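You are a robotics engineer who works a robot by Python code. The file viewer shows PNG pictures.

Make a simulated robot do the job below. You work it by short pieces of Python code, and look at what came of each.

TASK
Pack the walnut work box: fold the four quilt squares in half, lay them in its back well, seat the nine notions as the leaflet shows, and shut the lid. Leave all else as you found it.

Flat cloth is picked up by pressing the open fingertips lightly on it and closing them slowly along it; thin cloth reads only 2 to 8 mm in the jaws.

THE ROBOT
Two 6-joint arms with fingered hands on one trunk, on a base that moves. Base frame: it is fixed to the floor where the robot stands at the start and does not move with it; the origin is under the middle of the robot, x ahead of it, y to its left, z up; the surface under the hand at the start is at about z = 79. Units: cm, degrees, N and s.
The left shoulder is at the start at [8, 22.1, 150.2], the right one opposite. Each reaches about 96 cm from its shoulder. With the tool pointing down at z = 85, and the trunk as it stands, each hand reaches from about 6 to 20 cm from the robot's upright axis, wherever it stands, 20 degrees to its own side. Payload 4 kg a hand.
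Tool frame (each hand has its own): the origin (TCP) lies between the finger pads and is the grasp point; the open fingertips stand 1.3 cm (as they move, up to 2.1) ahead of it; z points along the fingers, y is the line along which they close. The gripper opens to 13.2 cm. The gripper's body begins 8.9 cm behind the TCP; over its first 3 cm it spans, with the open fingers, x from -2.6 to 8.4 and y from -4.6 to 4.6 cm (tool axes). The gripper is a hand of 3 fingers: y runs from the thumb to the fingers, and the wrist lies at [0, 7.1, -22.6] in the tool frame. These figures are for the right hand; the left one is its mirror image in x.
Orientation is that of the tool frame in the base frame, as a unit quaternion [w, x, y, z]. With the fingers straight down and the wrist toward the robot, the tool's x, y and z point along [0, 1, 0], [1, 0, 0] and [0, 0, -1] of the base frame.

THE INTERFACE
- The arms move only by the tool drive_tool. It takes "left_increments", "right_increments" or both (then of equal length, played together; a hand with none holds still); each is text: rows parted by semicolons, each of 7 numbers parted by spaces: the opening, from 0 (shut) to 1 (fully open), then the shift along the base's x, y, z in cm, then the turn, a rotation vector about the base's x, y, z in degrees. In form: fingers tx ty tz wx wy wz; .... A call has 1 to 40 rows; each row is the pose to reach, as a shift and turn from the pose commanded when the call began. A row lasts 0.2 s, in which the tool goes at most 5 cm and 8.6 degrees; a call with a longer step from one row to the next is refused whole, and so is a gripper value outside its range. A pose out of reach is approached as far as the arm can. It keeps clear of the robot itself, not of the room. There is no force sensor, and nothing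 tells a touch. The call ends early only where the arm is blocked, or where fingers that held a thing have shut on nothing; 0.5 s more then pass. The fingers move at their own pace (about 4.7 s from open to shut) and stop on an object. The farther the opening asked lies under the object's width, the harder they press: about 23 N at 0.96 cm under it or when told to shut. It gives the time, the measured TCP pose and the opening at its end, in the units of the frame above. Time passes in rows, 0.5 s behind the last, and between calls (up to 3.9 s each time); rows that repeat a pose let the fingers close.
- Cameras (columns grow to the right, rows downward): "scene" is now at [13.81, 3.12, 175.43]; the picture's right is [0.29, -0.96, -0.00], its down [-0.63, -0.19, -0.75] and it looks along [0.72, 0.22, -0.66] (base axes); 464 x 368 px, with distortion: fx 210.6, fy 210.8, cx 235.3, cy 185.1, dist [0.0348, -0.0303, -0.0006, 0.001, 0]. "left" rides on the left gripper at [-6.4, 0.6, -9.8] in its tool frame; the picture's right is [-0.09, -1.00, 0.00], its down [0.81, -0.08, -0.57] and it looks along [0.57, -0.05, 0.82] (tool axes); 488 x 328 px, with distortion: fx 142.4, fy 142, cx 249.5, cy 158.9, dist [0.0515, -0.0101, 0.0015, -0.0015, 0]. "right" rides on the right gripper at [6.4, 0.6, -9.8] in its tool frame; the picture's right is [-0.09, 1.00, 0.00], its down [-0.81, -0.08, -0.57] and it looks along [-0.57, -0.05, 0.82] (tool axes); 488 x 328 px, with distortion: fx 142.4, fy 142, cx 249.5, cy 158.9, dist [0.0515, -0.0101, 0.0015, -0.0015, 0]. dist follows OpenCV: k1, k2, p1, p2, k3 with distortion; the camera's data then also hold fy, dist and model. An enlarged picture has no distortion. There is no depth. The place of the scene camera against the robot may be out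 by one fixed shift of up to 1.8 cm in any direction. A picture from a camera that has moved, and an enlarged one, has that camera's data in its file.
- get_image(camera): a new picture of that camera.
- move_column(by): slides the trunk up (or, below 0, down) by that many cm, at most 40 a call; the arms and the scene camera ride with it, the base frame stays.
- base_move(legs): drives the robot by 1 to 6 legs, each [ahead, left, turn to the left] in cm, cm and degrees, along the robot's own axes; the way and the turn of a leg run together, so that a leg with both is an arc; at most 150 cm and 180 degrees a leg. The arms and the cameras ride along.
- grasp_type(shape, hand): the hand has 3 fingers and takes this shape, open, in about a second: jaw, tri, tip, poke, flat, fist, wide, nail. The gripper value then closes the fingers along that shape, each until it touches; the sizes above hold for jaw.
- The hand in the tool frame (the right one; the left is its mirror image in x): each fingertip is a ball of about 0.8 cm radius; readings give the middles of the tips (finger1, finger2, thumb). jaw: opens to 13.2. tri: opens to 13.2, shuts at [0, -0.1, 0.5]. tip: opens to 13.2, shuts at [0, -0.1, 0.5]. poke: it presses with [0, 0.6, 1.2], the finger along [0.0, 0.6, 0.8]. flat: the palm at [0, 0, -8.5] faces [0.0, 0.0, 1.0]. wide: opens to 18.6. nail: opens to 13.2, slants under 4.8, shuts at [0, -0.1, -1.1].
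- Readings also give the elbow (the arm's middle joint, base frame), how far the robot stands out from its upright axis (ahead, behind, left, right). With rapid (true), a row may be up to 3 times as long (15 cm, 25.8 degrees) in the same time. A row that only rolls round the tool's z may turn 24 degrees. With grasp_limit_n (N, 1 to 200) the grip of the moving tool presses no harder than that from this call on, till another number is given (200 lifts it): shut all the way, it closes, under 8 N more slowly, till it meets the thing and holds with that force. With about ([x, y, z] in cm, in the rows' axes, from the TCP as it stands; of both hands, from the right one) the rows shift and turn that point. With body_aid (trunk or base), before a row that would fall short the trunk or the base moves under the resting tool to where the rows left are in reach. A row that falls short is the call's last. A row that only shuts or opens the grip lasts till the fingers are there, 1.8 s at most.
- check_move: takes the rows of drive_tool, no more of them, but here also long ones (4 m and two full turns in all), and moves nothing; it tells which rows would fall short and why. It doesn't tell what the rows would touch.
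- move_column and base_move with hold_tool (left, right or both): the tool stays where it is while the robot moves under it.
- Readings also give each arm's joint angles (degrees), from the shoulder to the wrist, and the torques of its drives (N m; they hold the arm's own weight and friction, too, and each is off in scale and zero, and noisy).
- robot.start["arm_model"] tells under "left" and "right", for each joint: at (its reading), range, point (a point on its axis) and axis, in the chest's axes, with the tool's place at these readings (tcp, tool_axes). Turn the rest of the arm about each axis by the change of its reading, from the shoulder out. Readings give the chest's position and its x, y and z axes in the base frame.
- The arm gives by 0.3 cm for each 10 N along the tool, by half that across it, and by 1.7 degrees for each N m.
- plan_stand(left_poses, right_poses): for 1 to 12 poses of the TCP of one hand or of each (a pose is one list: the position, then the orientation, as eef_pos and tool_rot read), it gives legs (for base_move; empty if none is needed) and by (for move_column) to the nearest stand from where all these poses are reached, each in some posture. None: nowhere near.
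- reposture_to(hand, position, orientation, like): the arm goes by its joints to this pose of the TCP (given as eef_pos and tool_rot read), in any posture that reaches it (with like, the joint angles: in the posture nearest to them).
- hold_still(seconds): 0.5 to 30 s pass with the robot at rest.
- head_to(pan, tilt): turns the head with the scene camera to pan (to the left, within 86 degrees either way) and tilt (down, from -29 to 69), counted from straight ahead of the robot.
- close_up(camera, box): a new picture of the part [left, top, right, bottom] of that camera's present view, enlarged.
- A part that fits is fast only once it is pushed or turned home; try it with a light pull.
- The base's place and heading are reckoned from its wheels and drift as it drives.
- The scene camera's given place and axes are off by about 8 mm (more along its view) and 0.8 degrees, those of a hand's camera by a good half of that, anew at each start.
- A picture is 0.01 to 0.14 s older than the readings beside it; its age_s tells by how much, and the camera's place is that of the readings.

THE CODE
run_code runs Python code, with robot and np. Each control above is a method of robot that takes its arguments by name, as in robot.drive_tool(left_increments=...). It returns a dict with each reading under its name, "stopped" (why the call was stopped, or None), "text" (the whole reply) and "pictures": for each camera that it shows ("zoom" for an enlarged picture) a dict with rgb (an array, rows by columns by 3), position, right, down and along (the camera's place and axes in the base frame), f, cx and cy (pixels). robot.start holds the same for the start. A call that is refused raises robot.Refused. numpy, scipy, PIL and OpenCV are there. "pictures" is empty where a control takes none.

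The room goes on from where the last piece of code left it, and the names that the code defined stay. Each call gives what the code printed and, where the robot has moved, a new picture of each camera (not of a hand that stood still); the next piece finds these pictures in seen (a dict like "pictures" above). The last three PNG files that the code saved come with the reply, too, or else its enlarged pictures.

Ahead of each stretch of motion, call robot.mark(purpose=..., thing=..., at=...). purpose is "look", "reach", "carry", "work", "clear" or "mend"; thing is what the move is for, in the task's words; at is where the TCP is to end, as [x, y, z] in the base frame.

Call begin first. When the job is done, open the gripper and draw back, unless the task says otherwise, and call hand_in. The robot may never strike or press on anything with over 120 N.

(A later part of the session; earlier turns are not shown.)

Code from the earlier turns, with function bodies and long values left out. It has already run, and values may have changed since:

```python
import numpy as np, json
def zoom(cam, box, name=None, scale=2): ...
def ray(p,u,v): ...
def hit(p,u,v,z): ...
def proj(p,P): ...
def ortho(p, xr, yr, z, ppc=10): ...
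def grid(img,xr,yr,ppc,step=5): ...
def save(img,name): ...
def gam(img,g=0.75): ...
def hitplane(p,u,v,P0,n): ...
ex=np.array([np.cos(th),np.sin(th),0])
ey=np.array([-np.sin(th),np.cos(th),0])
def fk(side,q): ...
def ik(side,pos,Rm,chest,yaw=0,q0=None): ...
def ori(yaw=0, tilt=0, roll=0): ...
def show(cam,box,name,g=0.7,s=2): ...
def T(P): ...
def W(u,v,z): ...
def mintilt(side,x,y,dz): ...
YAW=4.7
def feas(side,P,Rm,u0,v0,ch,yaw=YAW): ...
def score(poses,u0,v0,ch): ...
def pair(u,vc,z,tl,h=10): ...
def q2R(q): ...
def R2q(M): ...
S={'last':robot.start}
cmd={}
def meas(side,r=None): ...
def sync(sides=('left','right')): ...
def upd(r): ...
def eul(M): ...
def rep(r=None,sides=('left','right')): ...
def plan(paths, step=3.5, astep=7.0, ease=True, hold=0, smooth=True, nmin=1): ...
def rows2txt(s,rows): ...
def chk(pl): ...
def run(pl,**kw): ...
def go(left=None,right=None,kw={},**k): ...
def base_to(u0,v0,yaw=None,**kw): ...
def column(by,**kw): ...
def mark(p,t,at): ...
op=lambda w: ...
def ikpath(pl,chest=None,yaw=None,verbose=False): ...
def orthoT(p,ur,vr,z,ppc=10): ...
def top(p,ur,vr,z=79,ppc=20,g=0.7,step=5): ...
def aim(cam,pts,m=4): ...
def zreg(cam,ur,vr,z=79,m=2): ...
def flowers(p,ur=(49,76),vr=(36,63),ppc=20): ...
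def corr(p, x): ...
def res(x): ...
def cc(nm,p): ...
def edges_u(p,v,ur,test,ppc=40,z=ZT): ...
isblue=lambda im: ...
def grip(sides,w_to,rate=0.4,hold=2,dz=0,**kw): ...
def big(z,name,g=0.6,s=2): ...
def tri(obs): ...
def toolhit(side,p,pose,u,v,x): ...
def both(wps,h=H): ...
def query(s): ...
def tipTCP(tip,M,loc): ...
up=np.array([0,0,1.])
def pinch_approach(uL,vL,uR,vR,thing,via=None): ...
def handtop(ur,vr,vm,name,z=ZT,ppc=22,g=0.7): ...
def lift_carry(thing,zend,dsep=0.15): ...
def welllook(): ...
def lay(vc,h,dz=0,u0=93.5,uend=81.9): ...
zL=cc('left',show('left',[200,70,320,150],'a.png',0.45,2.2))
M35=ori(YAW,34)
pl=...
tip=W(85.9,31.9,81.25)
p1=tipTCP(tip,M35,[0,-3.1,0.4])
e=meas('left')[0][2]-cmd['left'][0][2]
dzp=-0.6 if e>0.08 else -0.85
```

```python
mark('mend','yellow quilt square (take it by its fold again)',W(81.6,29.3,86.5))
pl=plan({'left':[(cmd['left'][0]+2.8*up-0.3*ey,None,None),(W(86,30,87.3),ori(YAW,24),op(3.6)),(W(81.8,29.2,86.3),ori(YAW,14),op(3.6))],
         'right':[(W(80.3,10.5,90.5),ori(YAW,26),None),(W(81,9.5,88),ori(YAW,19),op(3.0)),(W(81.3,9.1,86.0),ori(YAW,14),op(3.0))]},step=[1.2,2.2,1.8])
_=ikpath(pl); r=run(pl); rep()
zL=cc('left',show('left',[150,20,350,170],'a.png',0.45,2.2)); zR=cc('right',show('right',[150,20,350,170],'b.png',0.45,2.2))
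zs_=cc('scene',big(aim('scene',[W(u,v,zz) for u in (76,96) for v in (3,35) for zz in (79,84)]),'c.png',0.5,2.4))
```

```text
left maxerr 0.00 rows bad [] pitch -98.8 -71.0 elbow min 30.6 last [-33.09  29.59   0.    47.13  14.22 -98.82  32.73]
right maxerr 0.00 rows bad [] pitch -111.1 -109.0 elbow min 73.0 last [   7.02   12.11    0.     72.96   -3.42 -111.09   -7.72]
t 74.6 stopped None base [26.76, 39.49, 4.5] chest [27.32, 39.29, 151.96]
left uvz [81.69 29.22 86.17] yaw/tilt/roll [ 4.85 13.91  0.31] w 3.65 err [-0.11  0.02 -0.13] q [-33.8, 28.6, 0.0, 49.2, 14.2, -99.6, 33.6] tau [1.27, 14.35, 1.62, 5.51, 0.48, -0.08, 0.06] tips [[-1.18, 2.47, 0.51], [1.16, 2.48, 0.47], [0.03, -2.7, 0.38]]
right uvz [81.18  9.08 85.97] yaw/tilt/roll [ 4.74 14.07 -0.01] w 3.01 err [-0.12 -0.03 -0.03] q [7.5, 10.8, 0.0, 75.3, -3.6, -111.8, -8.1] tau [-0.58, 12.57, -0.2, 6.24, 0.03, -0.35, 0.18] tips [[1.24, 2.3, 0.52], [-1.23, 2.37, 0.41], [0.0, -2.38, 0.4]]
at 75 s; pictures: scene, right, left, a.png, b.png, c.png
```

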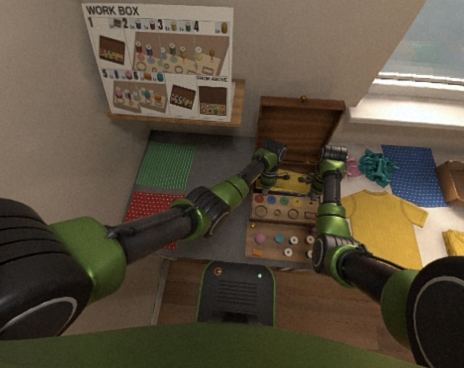

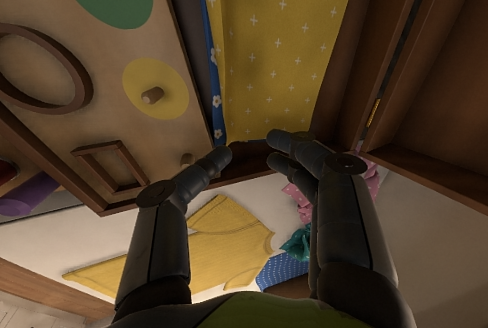

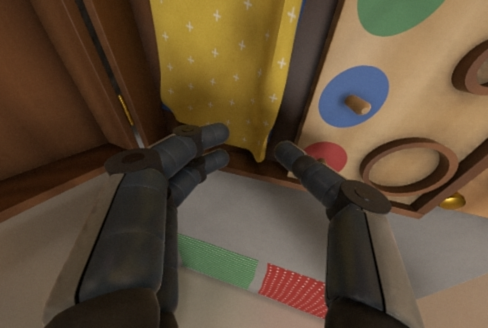

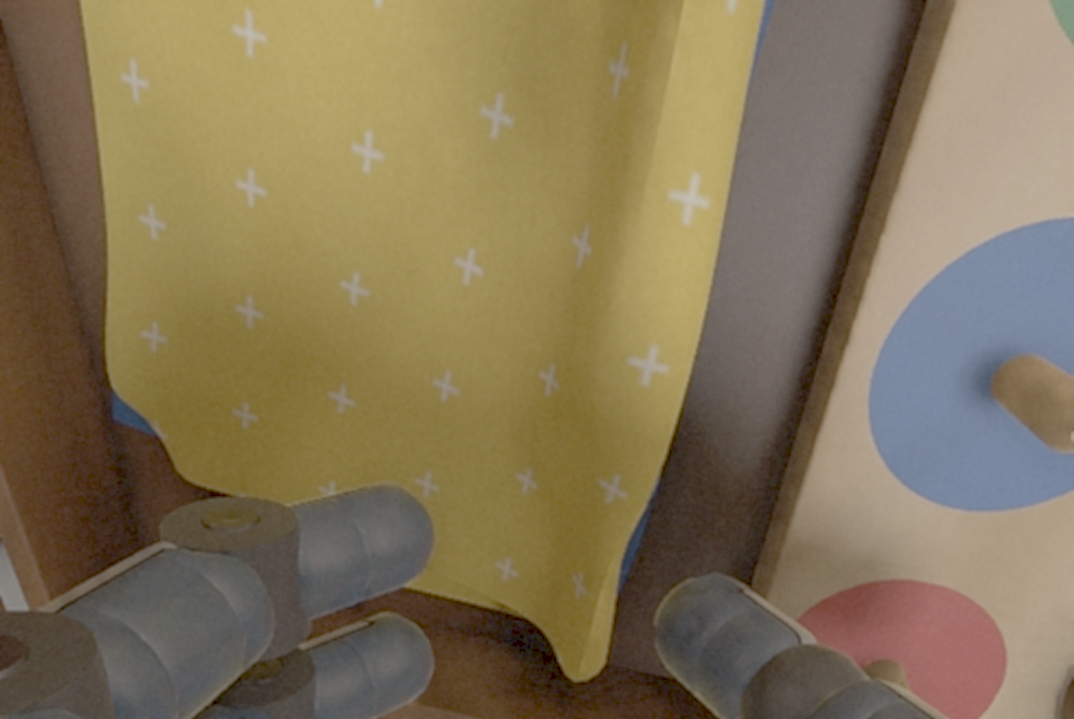

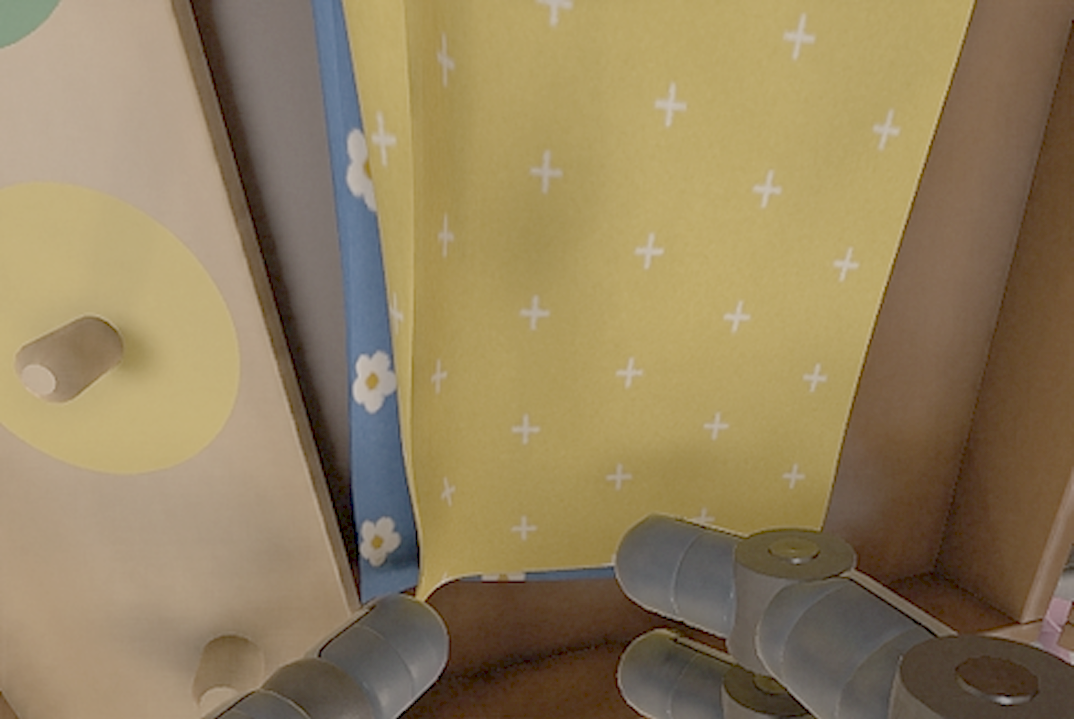

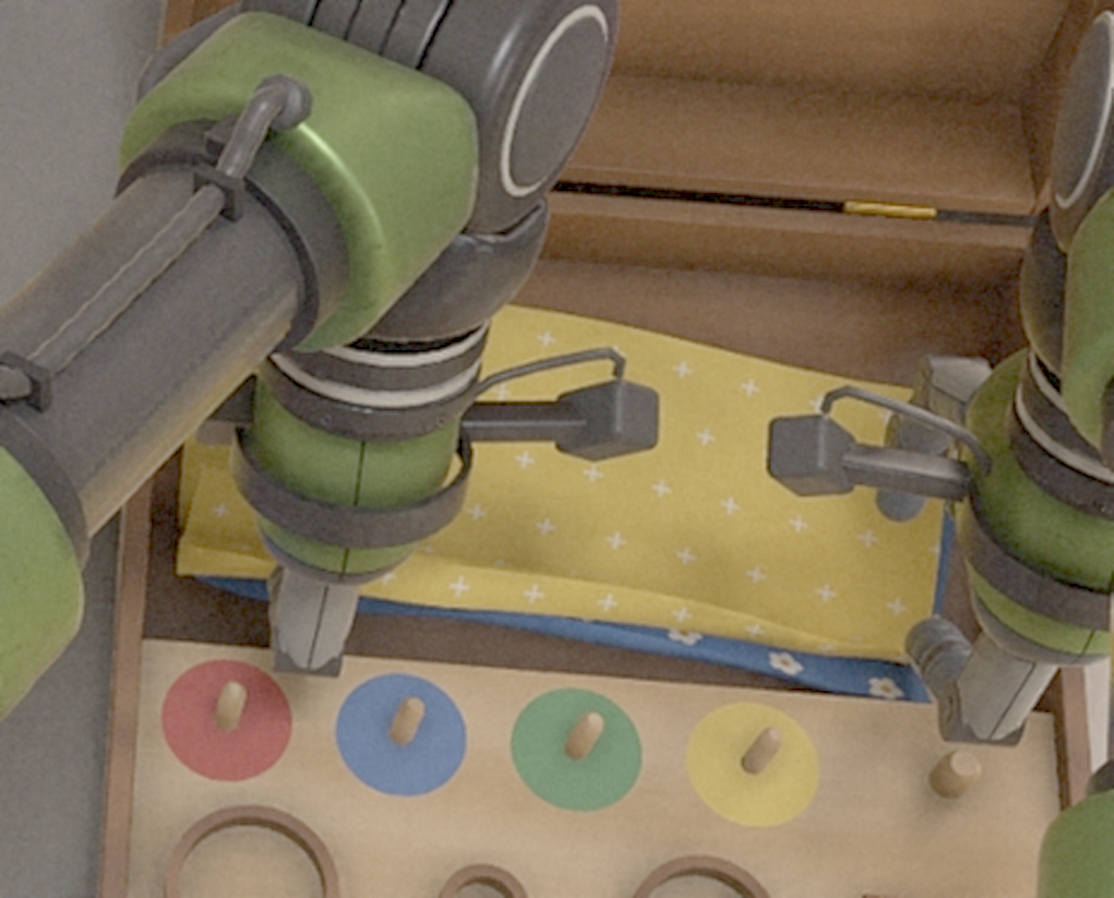

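```python
def t2(nm,A,a,sa,B,b,sb):
    X,e=tri([(A,a[0]/sa,a[1]/sa),(B,b[0]/sb,b[1]/sb)]); print(nm,T(X),round(e,2)); return X
t2('crest end L',zs_,(178,548),2.4,zL,(580,681),2.2)
t2('fold low L',zs_,(178,574),2.4,zL,(606,670),2.2)
t2('cross L',zs_,(387,580),2.4,zL,(688,199),2.2)
t2('cross L flat',zs_,(222,510),2.4,zL,(506,568),2.2)
t2('cross R',zs_,(682,613),2.4,zR,(381,139),2.2)
t2('cross R2',zs_,(755,630),2.4,zR,(397,315),2.2)
t2('flower R',zs_,(886,688),2.4,zR,(378,541),2.2)
t2('flower R2',zs_,(786,663),2.4,zR,(373,381),2.2)
t2('cross flat R',zs_,(898,605),2.4,zR,(524,527),2.2)
for zz in (82,83,84): print(zz,'R crest scene',T(hit(zs_,860/2.4,650/2.4,zz)),'R cam',T(hit(zR,411/2.2,450/2.2,zz)),T(hit(zR,421/2.2,590/2.2,zz)),'| L crest',T(hit(zs_,265/2.4,553/2.4,zz)),T(hit(zL,615/2.2,500/2.2,zz)))
```

```text
crest end L [81.35 32.38 82.5 ] 0.05
fold low L [80.78 32.32 81.86] 0.04
cross L [81.41 24.19 80.4 ] 1.07
cross L flat [83.7  30.87 80.74] 0.04
cross R [80.5  15.86 82.87] 0.01
cross R2 [80.25 13.46 82.62] 0.03
flower R [79.05  8.98 81.48] 0.09
flower R2 [79.64 12.23 81.55] 0.07
cross flat R [82.51  8.16 80.43] 0.13
82 R crest scene [80.14  9.85 82.  ] R cam [80.08 11.04 82.  ] [79.71  7.99 82.  ] | L crest [81.72 29.47 82.  ] [81.25 28.19 82.  ]
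83 R crest scene [79.7  10.16 83.  ] R cam [80.04 11.34 83.  ] [79.69  8.52 83.  ] | L crest [81.27 29.56 83.  ] [81.16 27.79 83.  ]
84 R crest scene [79.27 10.47 84.  ] R cam [80.   11.65 84.  ] [79.68  9.04 84.  ] | L crest [80.82 29.65 84.  ] [81.06 27.4  84.  ]
at 75 s; pictures: none, as the robot has not moved
```

```python
Mt=ori(YAW,12)
def seq(side,lst):
    return [(W(u+0.12,v,z+(0.12 if side=='left' else 0.04)),Mt,op(w)) for u,v,z,w in lst]
pl={'left':seq('left',[(81.85,29.4,85.2,3.6),(81.95,29.6,84.2,3.6),(82.0,29.6,83.4,3.6),(82.0,29.6,83.1,3.1),(81.9,29.6,82.9,2.6),(81.8,29.6,82.75,2.1),(81.65,29.6,82.6,1.6),(81.5,29.6,82.45,1.1),(81.4,29.6,82.35,0.6),(81.35,29.6,82.3,0),(81.35,29.6,82.3,0),(81.35,29.6,82.3,0),(81.35,29.6,82.3,0)]),
    'right':seq('right',[(81.35,9.4,85.2,3.0),(81.45,9.6,84.3,3.0),(81.55,9.6,83.6,3.0),(81.55,9.6,83.25,3.0),(81.45,9.6,83.0,2.6),(81.3,9.6,82.8,2.1),(81.15,9.6,82.6,1.6),(81.0,9.6,82.45,1.1),(80.85,9.6,82.3,0.6),(80.8,9.6,82.25,0),(80.8,9.6,82.25,0),(80.8,9.6,82.25,0),(80.8,9.6,82.25,0)])}
_=ikpath(pl); r=run(pl); rep()
if not r['stopped']:
    r=go(left=[(W(82.6,29.6,86.3),ori(YAW,16),None)],right=[(W(82.3,9.5,86.3),ori(YAW,16),None)],step=1.2); rep()
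ZZ=welllook()
```

```text
left maxerr 0.00 rows bad [] pitch -97.2 -89.4 elbow min 29.8 last [-32.58  35.34   0.    29.77  14.84 -89.43  29.41]
right maxerr 0.00 rows bad [] pitch -111.2 -105.9 elbow min 63.7 last [   6.34   14.14    0.     63.71   -3.22 -105.89   -6.65]
t 78.3 stopped None base [26.77, 39.49, 4.5] chest [27.34, 39.29, 151.96]
left uvz [81.39 29.59 82.34] yaw/tilt/roll [ 4.83 11.71  0.16] w 0.8 err [-0.08 -0.02 -0.08] q [-33.1, 34.5, 0.0, 31.9, 14.9, -90.5, 30.1] tau [1.24, 14.77, 1.55, 5.01, 0.34, -0.22, 0.13] tips [[-1.19, 0.7, 0.24], [1.22, 0.56, 0.28], [-0.01, -0.61, -0.02]]
right uvz [80.8   9.6  82.29] yaw/tilt/roll [ 4.65 12.11  0.08] w 0.0 err [-0.12 -0.01  0.  ] q [6.8, 12.9, 0.0, 66.1, -3.3, -106.5, -7.0] tau [0.0, 11.09, -0.77, 6.89, -0.01, -0.3, 0.12] tips [[1.22, 0.16, 0.37], [-1.24, 0.04, 0.44], [0.0, -0.14, 0.23]]
t 79.9 stopped None base [26.77, 39.49, 4.5] chest [27.32, 39.29, 151.96]
left uvz [82.43 29.66 86.2 ] yaw/tilt/roll [ 4.87 15.96  0.3 ] w 0.8 err [-0.18  0.04 -0.1 ] q [-33.5, 27.7, 0.0, 50.8, 12.9, -98.6, 33.3] tau [1.34, 13.84, 1.59, 5.2, 0.22, -0.12, 0.1] tips [[-1.19, 0.7, 0.24], [1.22, 0.56, 0.28], [-0.01, -0.61, -0.02]]
right uvz [82.14  9.47 86.27] yaw/tilt/roll [ 4.68 16.03  0.08] w 0.0 err [-0.15 -0.04 -0.03] q [7.1, 10.8, 0.0, 75.8, -3.0, -110.4, -7.5] tau [-0.48, 12.47, -1.53, 7.11, -0.13, -0.1, 0.2] tips [[1.22, 0.16, 0.37], [-1.2, 0.02, 0.49], [0.0, -0.14, 0.23]]
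at 80 s; pictures: scene, right, left, a.png, b.png, c.png
```

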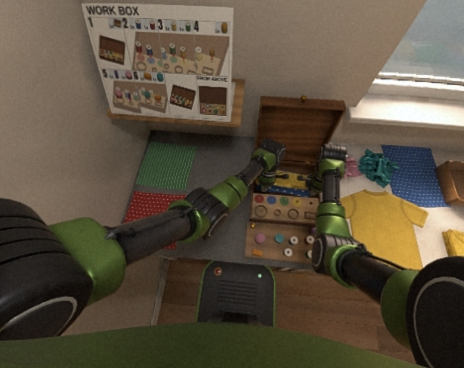

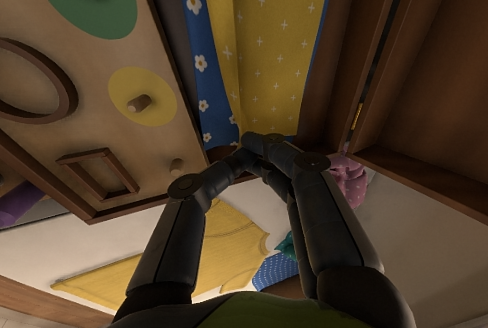

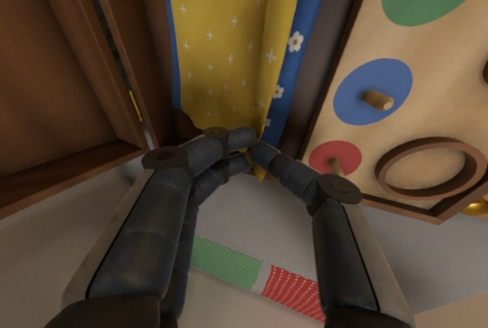

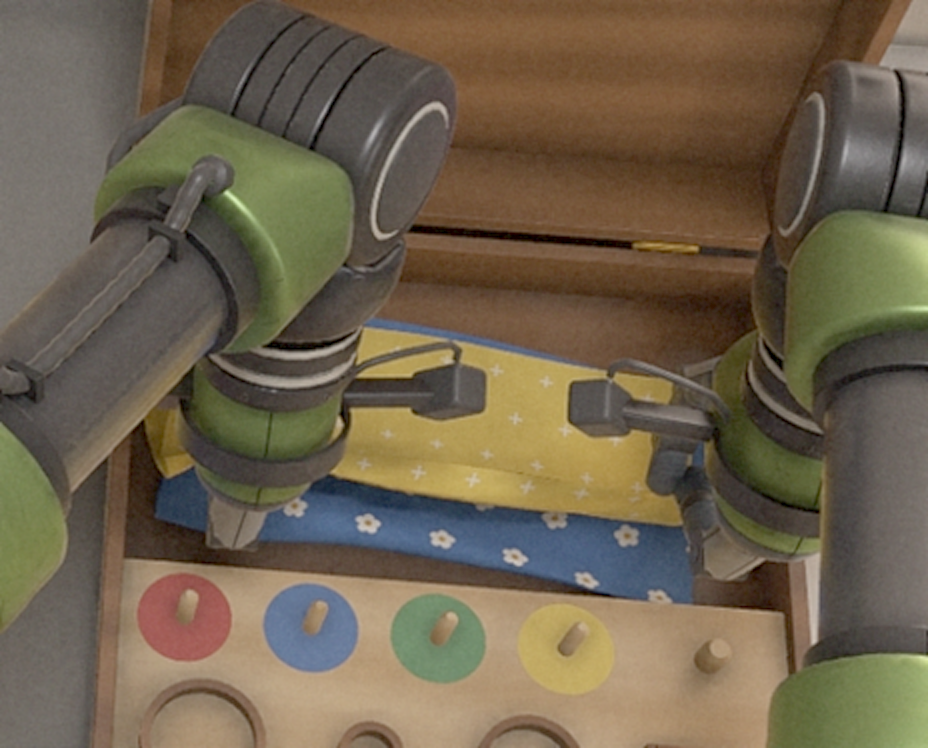

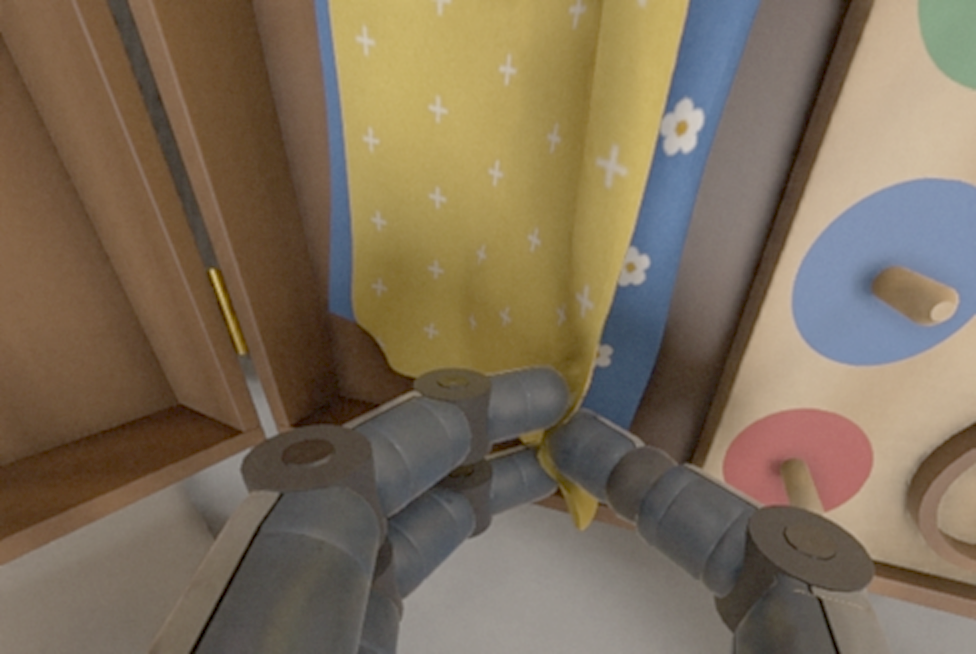

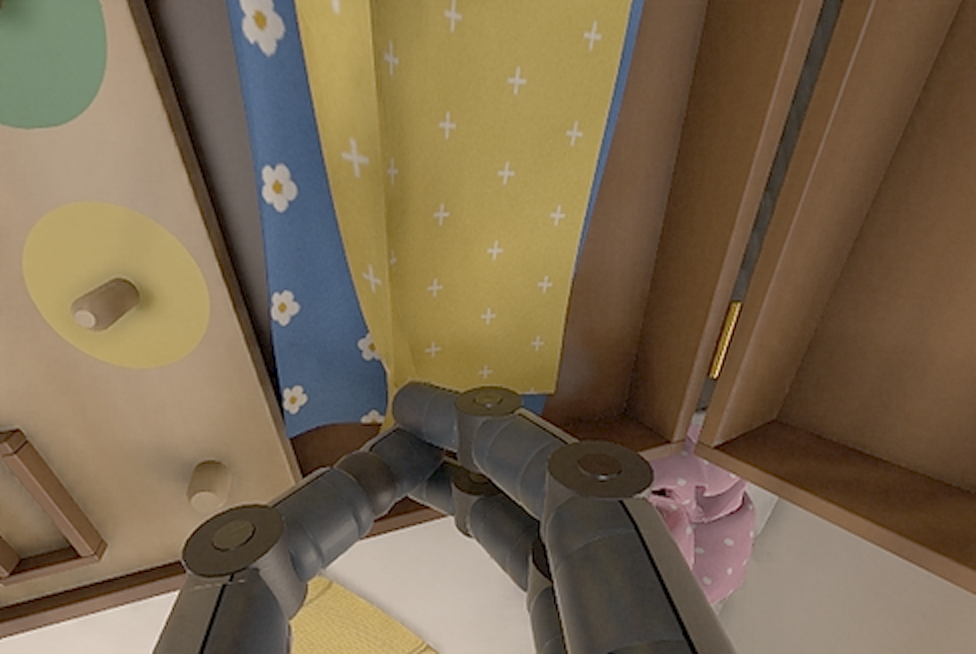

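```python
VC2=19.35; H2=10.05
mark('mend','yellow quilt square (lay it the other way round)',W(80,VC2+H2,94))
pl=plan(both([(81.5,VC2,90,26,None),(79.8,VC2,94.0,36,None)],H2),step=1.6,astep=5)
_=ikpath(pl); r=run(pl); rep(); ZZ=welllook()
rev=[(80.6,VC2,93.0,36,None),(82.8,VC2,91.5,35,None),(85.8,VC2,89.0,33,None),(88.8,VC2,85.9,30,None),(91,VC2,83.4,28,None),(92.1,VC2,82.1,27,None)]
pl=plan(both(rev,H2),step=[0.8,1.2,1.3,1.3,1.1,0.7])
c=np.array(S['last']['chest position'])
for dz in (-5,-6,-7): print(dz); _=ikpath(pl,chest=c+[0,0,dz])
```

```text
left maxerr 0.00 rows bad [] pitch -100.5 -98.8 elbow min 53.7 last [ -40.64   10.84    0.     86.14    2.81 -100.17   41.26]
right maxerr 0.00 rows bad [] pitch -109.7 -103.8 elbow min 77.1 last [   8.87   -5.15    0.    104.75   -0.7  -103.77   -9.21]
t 81.9 stopped None base [26.77, 39.49, 4.5] chest [27.22, 39.31, 151.96]
left uvz [79.73 29.44 93.91] yaw/tilt/roll [ 4.79 36.03  0.06] w 0.77 err [-0.07  0.03 -0.09] q [-41.2, 10.7, 0.0, 86.7, 2.6, -100.3, 41.6] tau [0.71, 8.96, 1.63, 6.83, 0.09, 0.25, 0.12] tips [[-1.19, 0.7, 0.24], [1.22, 0.56, 0.28], [-0.01, -0.61, -0.02]]
right uvz [79.68  9.27 94.  ] yaw/tilt/roll [ 4.77 35.95 -0.01] w 0.0 err [-0.12 -0.04  0.  ] q [9.5, -5.8, 0.0, 105.9, -0.7, -103.9, -9.7] tau [-0.21, 6.2, -0.28, 7.5, 0.03, 0.35, 0.05] tips [[1.22, 0.16, 0.37], [-1.2, 0.02, 0.49], [-0.07, -0.02, 0.3]]
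-5
left maxerr 0.00 rows bad [] pitch -107.7 -78.7 elbow min 24.6 last [-30.33  42.62   0.    24.56   6.81 -78.7   28.52]
right maxerr 0.00 rows bad [] pitch -111.6 -95.6 elbow min 61.1 last [  6.05  21.37   0.    61.1   -1.44 -95.61  -6.23]
-6
left maxerr 0.00 rows bad [] pitch -109.3 -82.8 elbow min 31.2 last [-30.32  40.09   0.    31.24   6.73 -82.83  29.01]
right maxerr 0.00 rows bad [] pitch -113.3 -97.5 elbow min 63.5 last [  6.05  20.93   0.    63.46  -1.45 -97.54  -6.27]
-7
left maxerr 0.00 rows bad [] pitch -110.9 -86.0 elbow min 36.1 last [-30.32  38.45   0.    36.07   6.7  -86.    29.38]
right maxerr 0.00 rows bad [] pitch -115.0 -99.4 elbow min 65.7 last [  6.05  20.58   0.    65.69  -1.46 -99.42  -6.32]
at 85 s; pictures: scene, right, left, a.png, b.png, c.png
```

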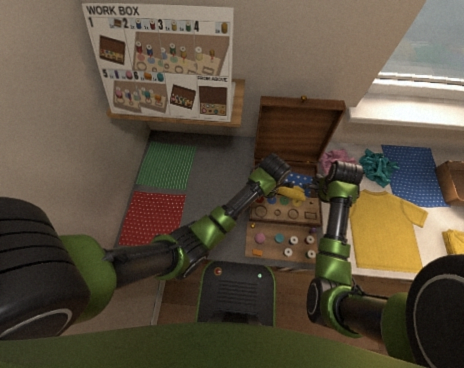

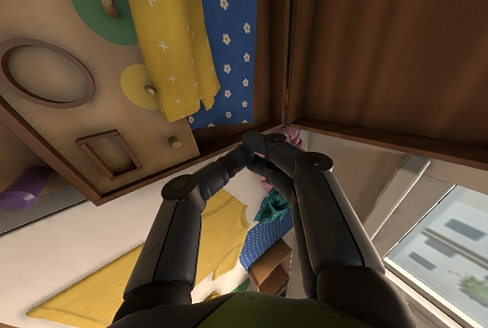

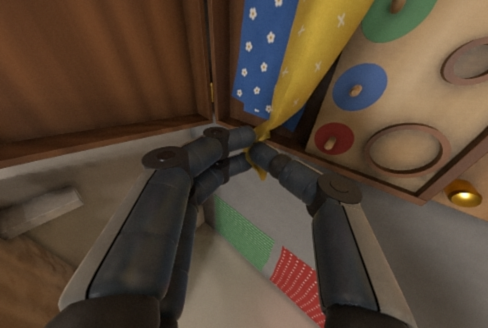

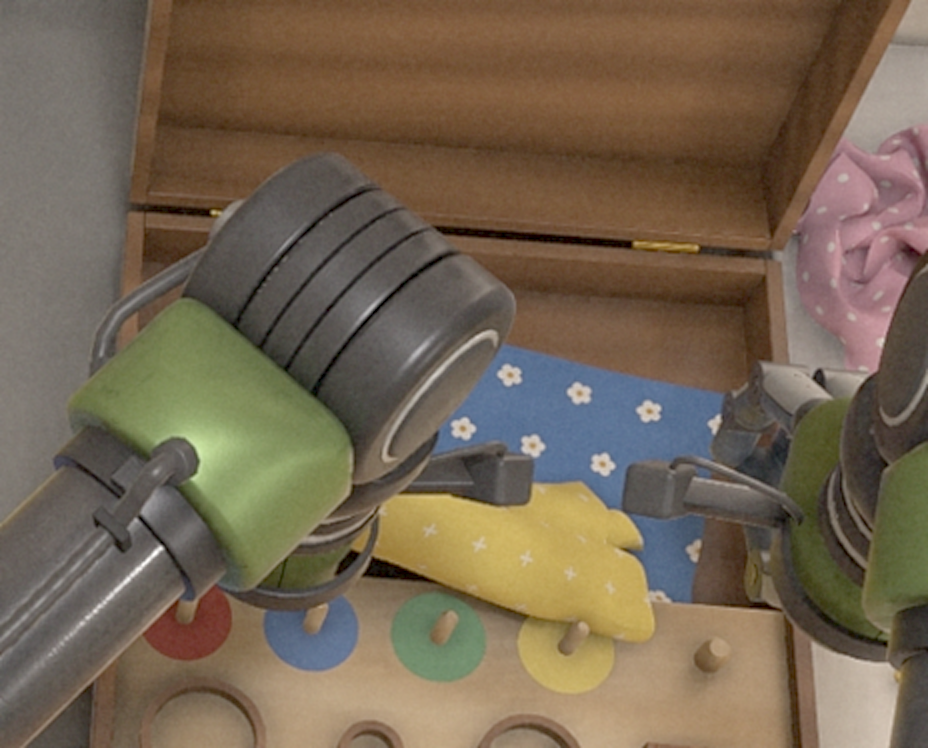

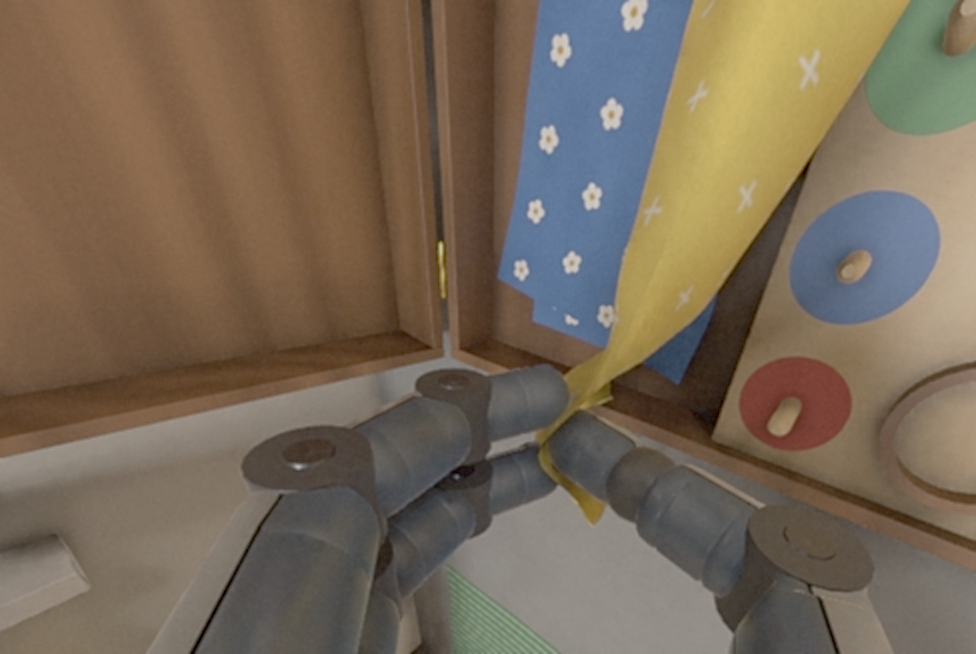

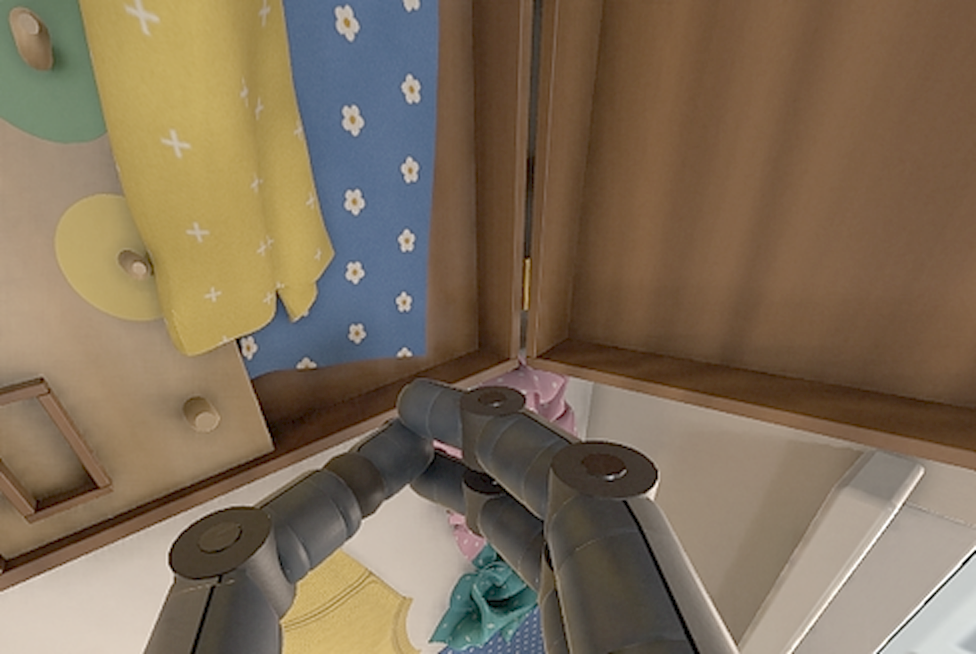

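```python
zR=cc('right',show('right',[120,40,230,130],'a.png',0.5,2.2))
zs_=cc('scene',big(aim('scene',[W(u,v,zz) for u in (73,88) for v in (5,24) for zz in (80,86)]),'b.png',0.5,2.2))
zL=cc('left',show('left',[230,0,380,150],'c.png',0.5,2.2))
```

```text
at 92 s; pictures: a.png, b.png, c.png
```

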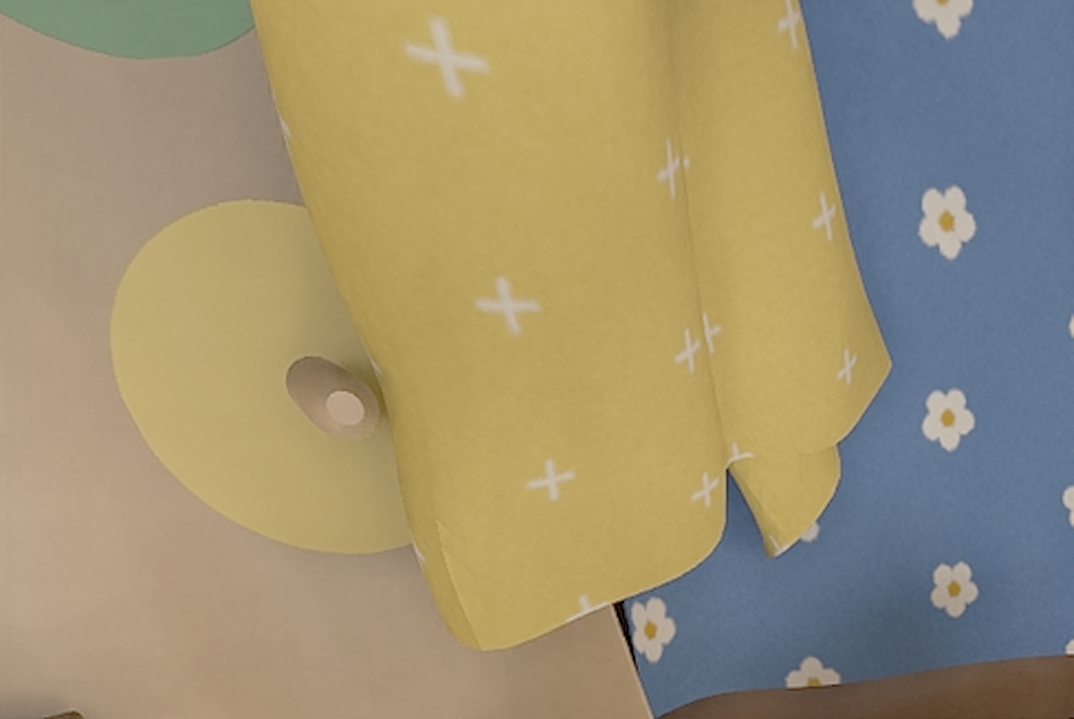

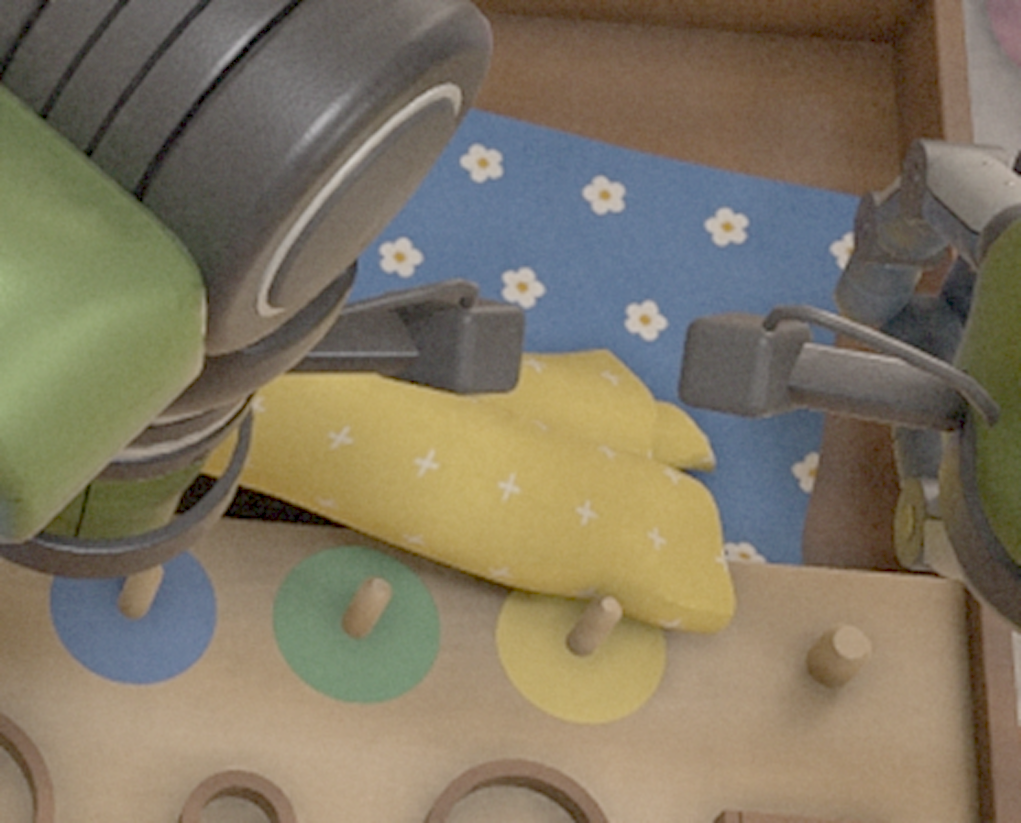

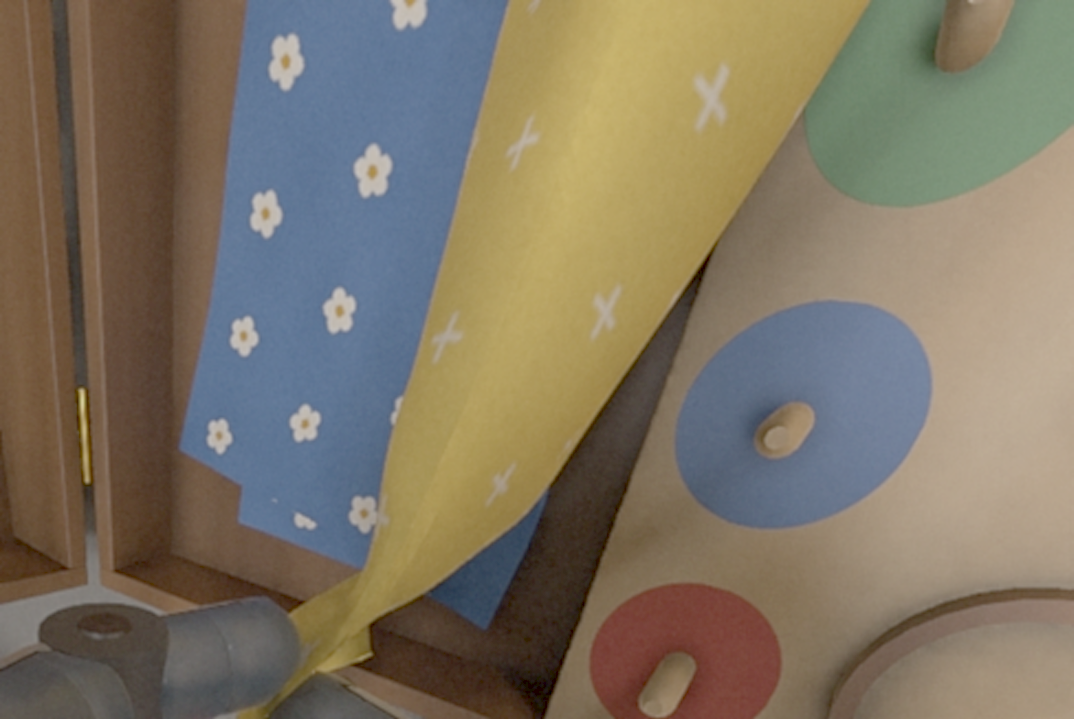

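```python
for nm,a,b in (('top cross1',(657,538),(550,480)),('top cross2',(587,513),(507,305)),('top cross3',(509,485),(445,58)),('edge cross',(722,560),(585,605)),('crease end',(733,617),(482,648)),
               ('near cross',(672,623),(420,555)),('far cross',(672,474),(706,488)),('corner top?',(609,351),(891,365)),('corner2',(713,468),(775,557)),('peg top',(607,607),(345,407))):
    t2(nm,zs_,a,2.2,zR,b,2.2)
print(T(hit(zR,620/2.2,610/2.2,82.35)),T(hit(zs_,760/2.2,563/2.2,82.35)))
```

```text
top cross1 [77.31 12.56 85.73] 0.01
top cross2 [77.32 14.55 86.86] 0.01
top cross3 [77.39 16.65 87.85] 0.06
edge cross [77.39 10.64 84.5 ] 0.03
crease end [75.91 10.42 84.46] 0.04
near cross [75.68 11.79 84.25] 0.03
far cross [79.44 11.88 84.86] 0.0
corner top? [84.1  12.5  81.77] 0.04
corner2 [81.39  9.69 81.04] 0.01
peg top [75.5  13.72 85.39] 0.01
[78.23  9.88 82.35] [78.29  8.98 82.35]
at 92 s; pictures: none, as the robot has not moved
```

```python
M36=ori(YAW,36)
thl=lambda w: np.array([0,-(w/2+0.87),0.4])
def byThumb(u,v,z,w,M): return tipTCP(W(u,v,z),M,thl(w))
mark('mend','yellow quilt square (take the slipped end again)',byThumb(76.7,11.8,83.3,0,M36))
r=go(right=[(byThumb(74.5,11,89,3.4,M36),M36,op(3.4)),(byThumb(73.9,11.75,85.5,3.4,M36),M36,None),(byThumb(74.3,11.8,83.4,3.4,M36),M36,None)],step=[1.2,1.2,0.9]); rep(sides=['right'])
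zR=cc('right',show('right',[150,60,330,190],'a.png',0.5,2.2))
zs_=cc('scene',big(aim('scene',[W(u,v,zz) for u in (70,88) for v in (5,24) for zz in (80,86)]),'b.png',0.5,2.2))
```

```text
t 95.6 stopped None base [26.77, 39.49, 4.5] chest [27.19, 39.31, 151.96]
right uvz [75.99 11.84 85.21] yaw/tilt/roll [ 4.77 35.95 -0.01] w 3.46 err [-0.16  0.03 -0.02] q [5.9, -11.0, 0.0, 96.0, -0.4, -89.0, -5.9] tau [-0.79, 5.2, -0.18, 7.37, 0.04, 0.18, 0.11] tips [[1.17, 2.66, 0.47], [-1.23, 2.51, 0.51], [0.03, -2.59, 0.44]]
at 98 s; pictures: scene, right, a.png, b.png
```

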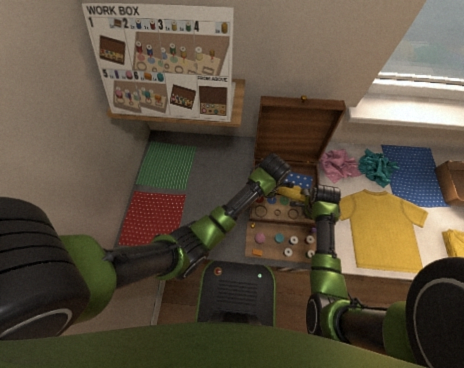

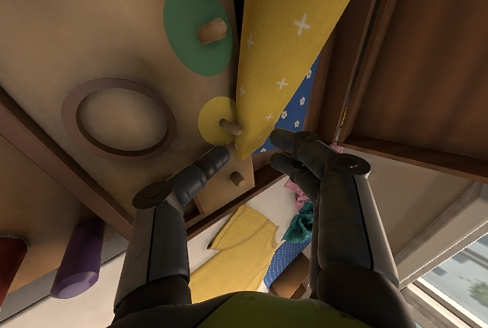

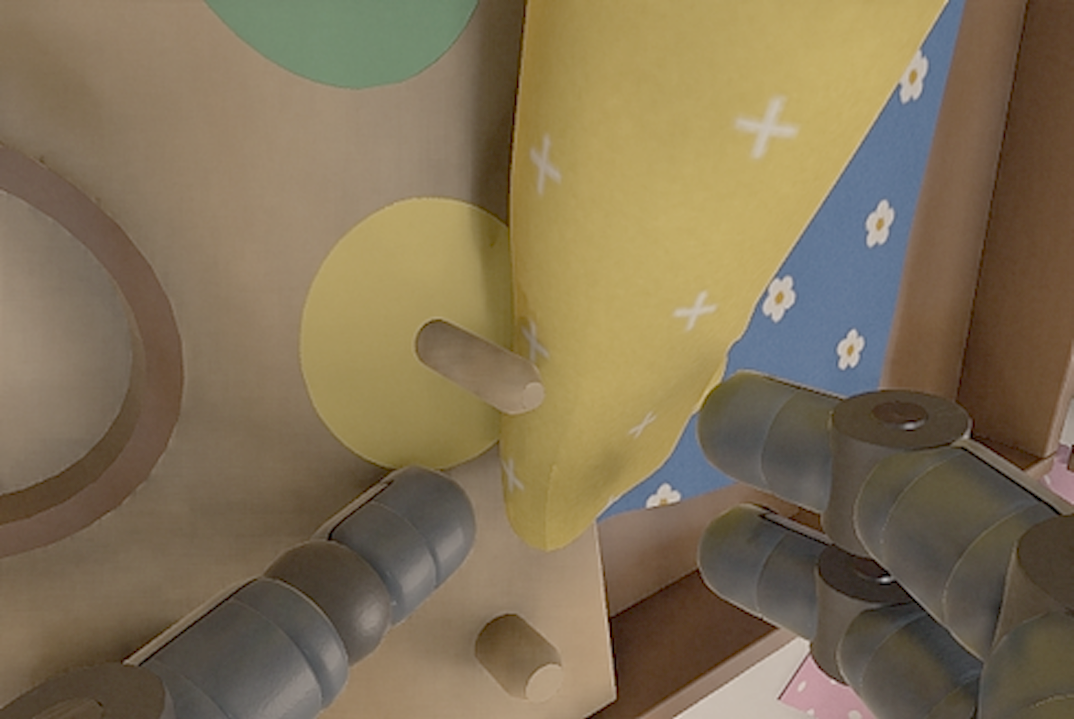

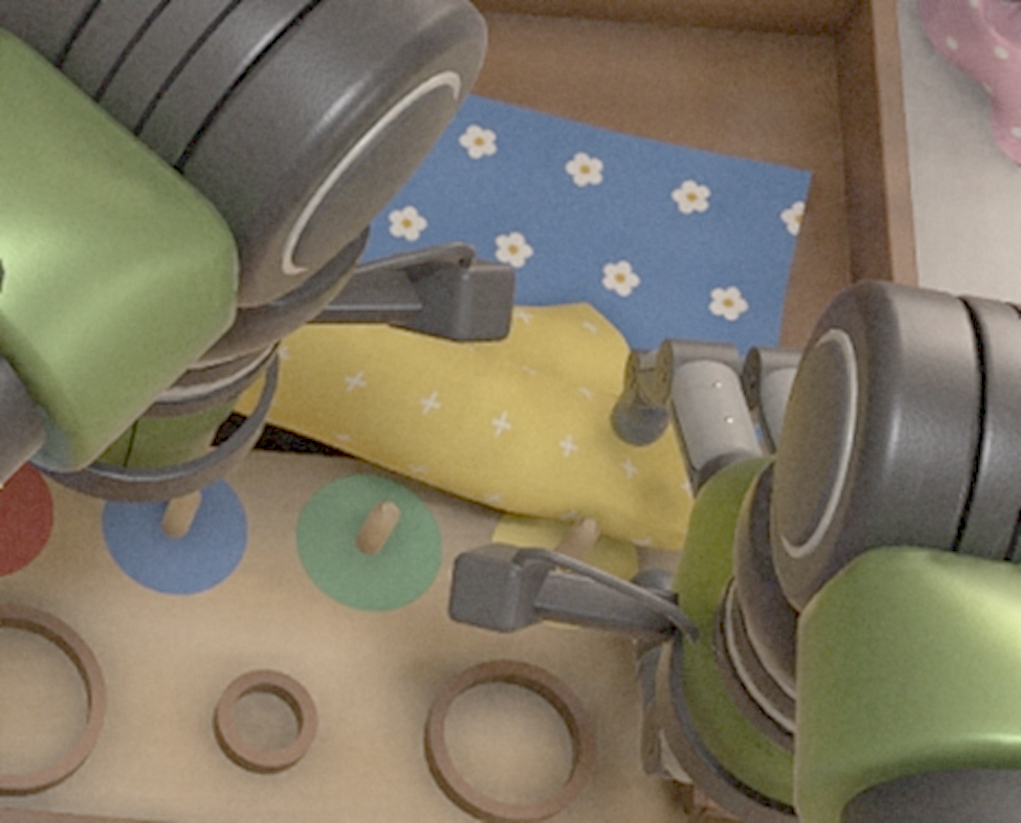

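```python
pL0=cmd['left'][0].copy(); n=9; rowsR=[]; rowsL=[]
for i in range(1,n+1):
    f=i/n; w=3.4*(1-f); ft=min(1,f*1.5)
    rowsR.append((byThumb(74.3+2.75*ft,11.8+0.25*ft,83.4,max(w,0.0)-0.6*f,M36),M36,op(w))); rowsL.append((pL0+f*(-1.8*up-0.6*ey),cmd['left'][1],0.0))
rowsR+=[rowsR[-1]]*3; rowsL+=[rowsL[-1]]*3
r=run({'left':rowsL,'right':rowsR}); rep()
zR=cc('right',show('right',[150,60,330,190],'a.png',0.5,2.2))
zs_=cc('scene',big(aim('scene',[W(u,v,zz) for u in (70,88) for v in (5,24) for zz in (80,86)]),'b.png',0.5,2.2))
```

```text
t 105.3 stopped None base [26.77, 39.49, 4.5] chest [27.2, 39.31, 151.96]
left uvz [79.68 28.87 92.09] yaw/tilt/roll [ 4.79 36.03  0.06] w 0.77 err [-0.12  0.06 -0.11] q [-41.8, 11.2, 0.0, 82.8, 2.6, -97.0, 42.0] tau [0.98, 9.36, 1.68, 6.7, 0.18, 0.15, 0.12] tips [[-1.19, 0.7, 0.24], [1.22, 0.56, 0.28], [-0.01, -0.61, -0.02]]
right uvz [77.11 12.09 84.  ] yaw/tilt/roll [ 4.77 35.95 -0.01] w 0.0 err [-0.17  0.03 -0.06] q [5.2, -8.9, 0.0, 92.1, -0.4, -87.1, -5.2] tau [-1.16, 6.65, -0.36, 6.76, 0.01, 0.1, 0.2] tips [[1.16, 0.27, 0.52], [-1.22, 0.14, 0.5], [0.08, 0.0, 0.34]]
at 108 s; pictures: scene, right, left, a.png, b.png
```

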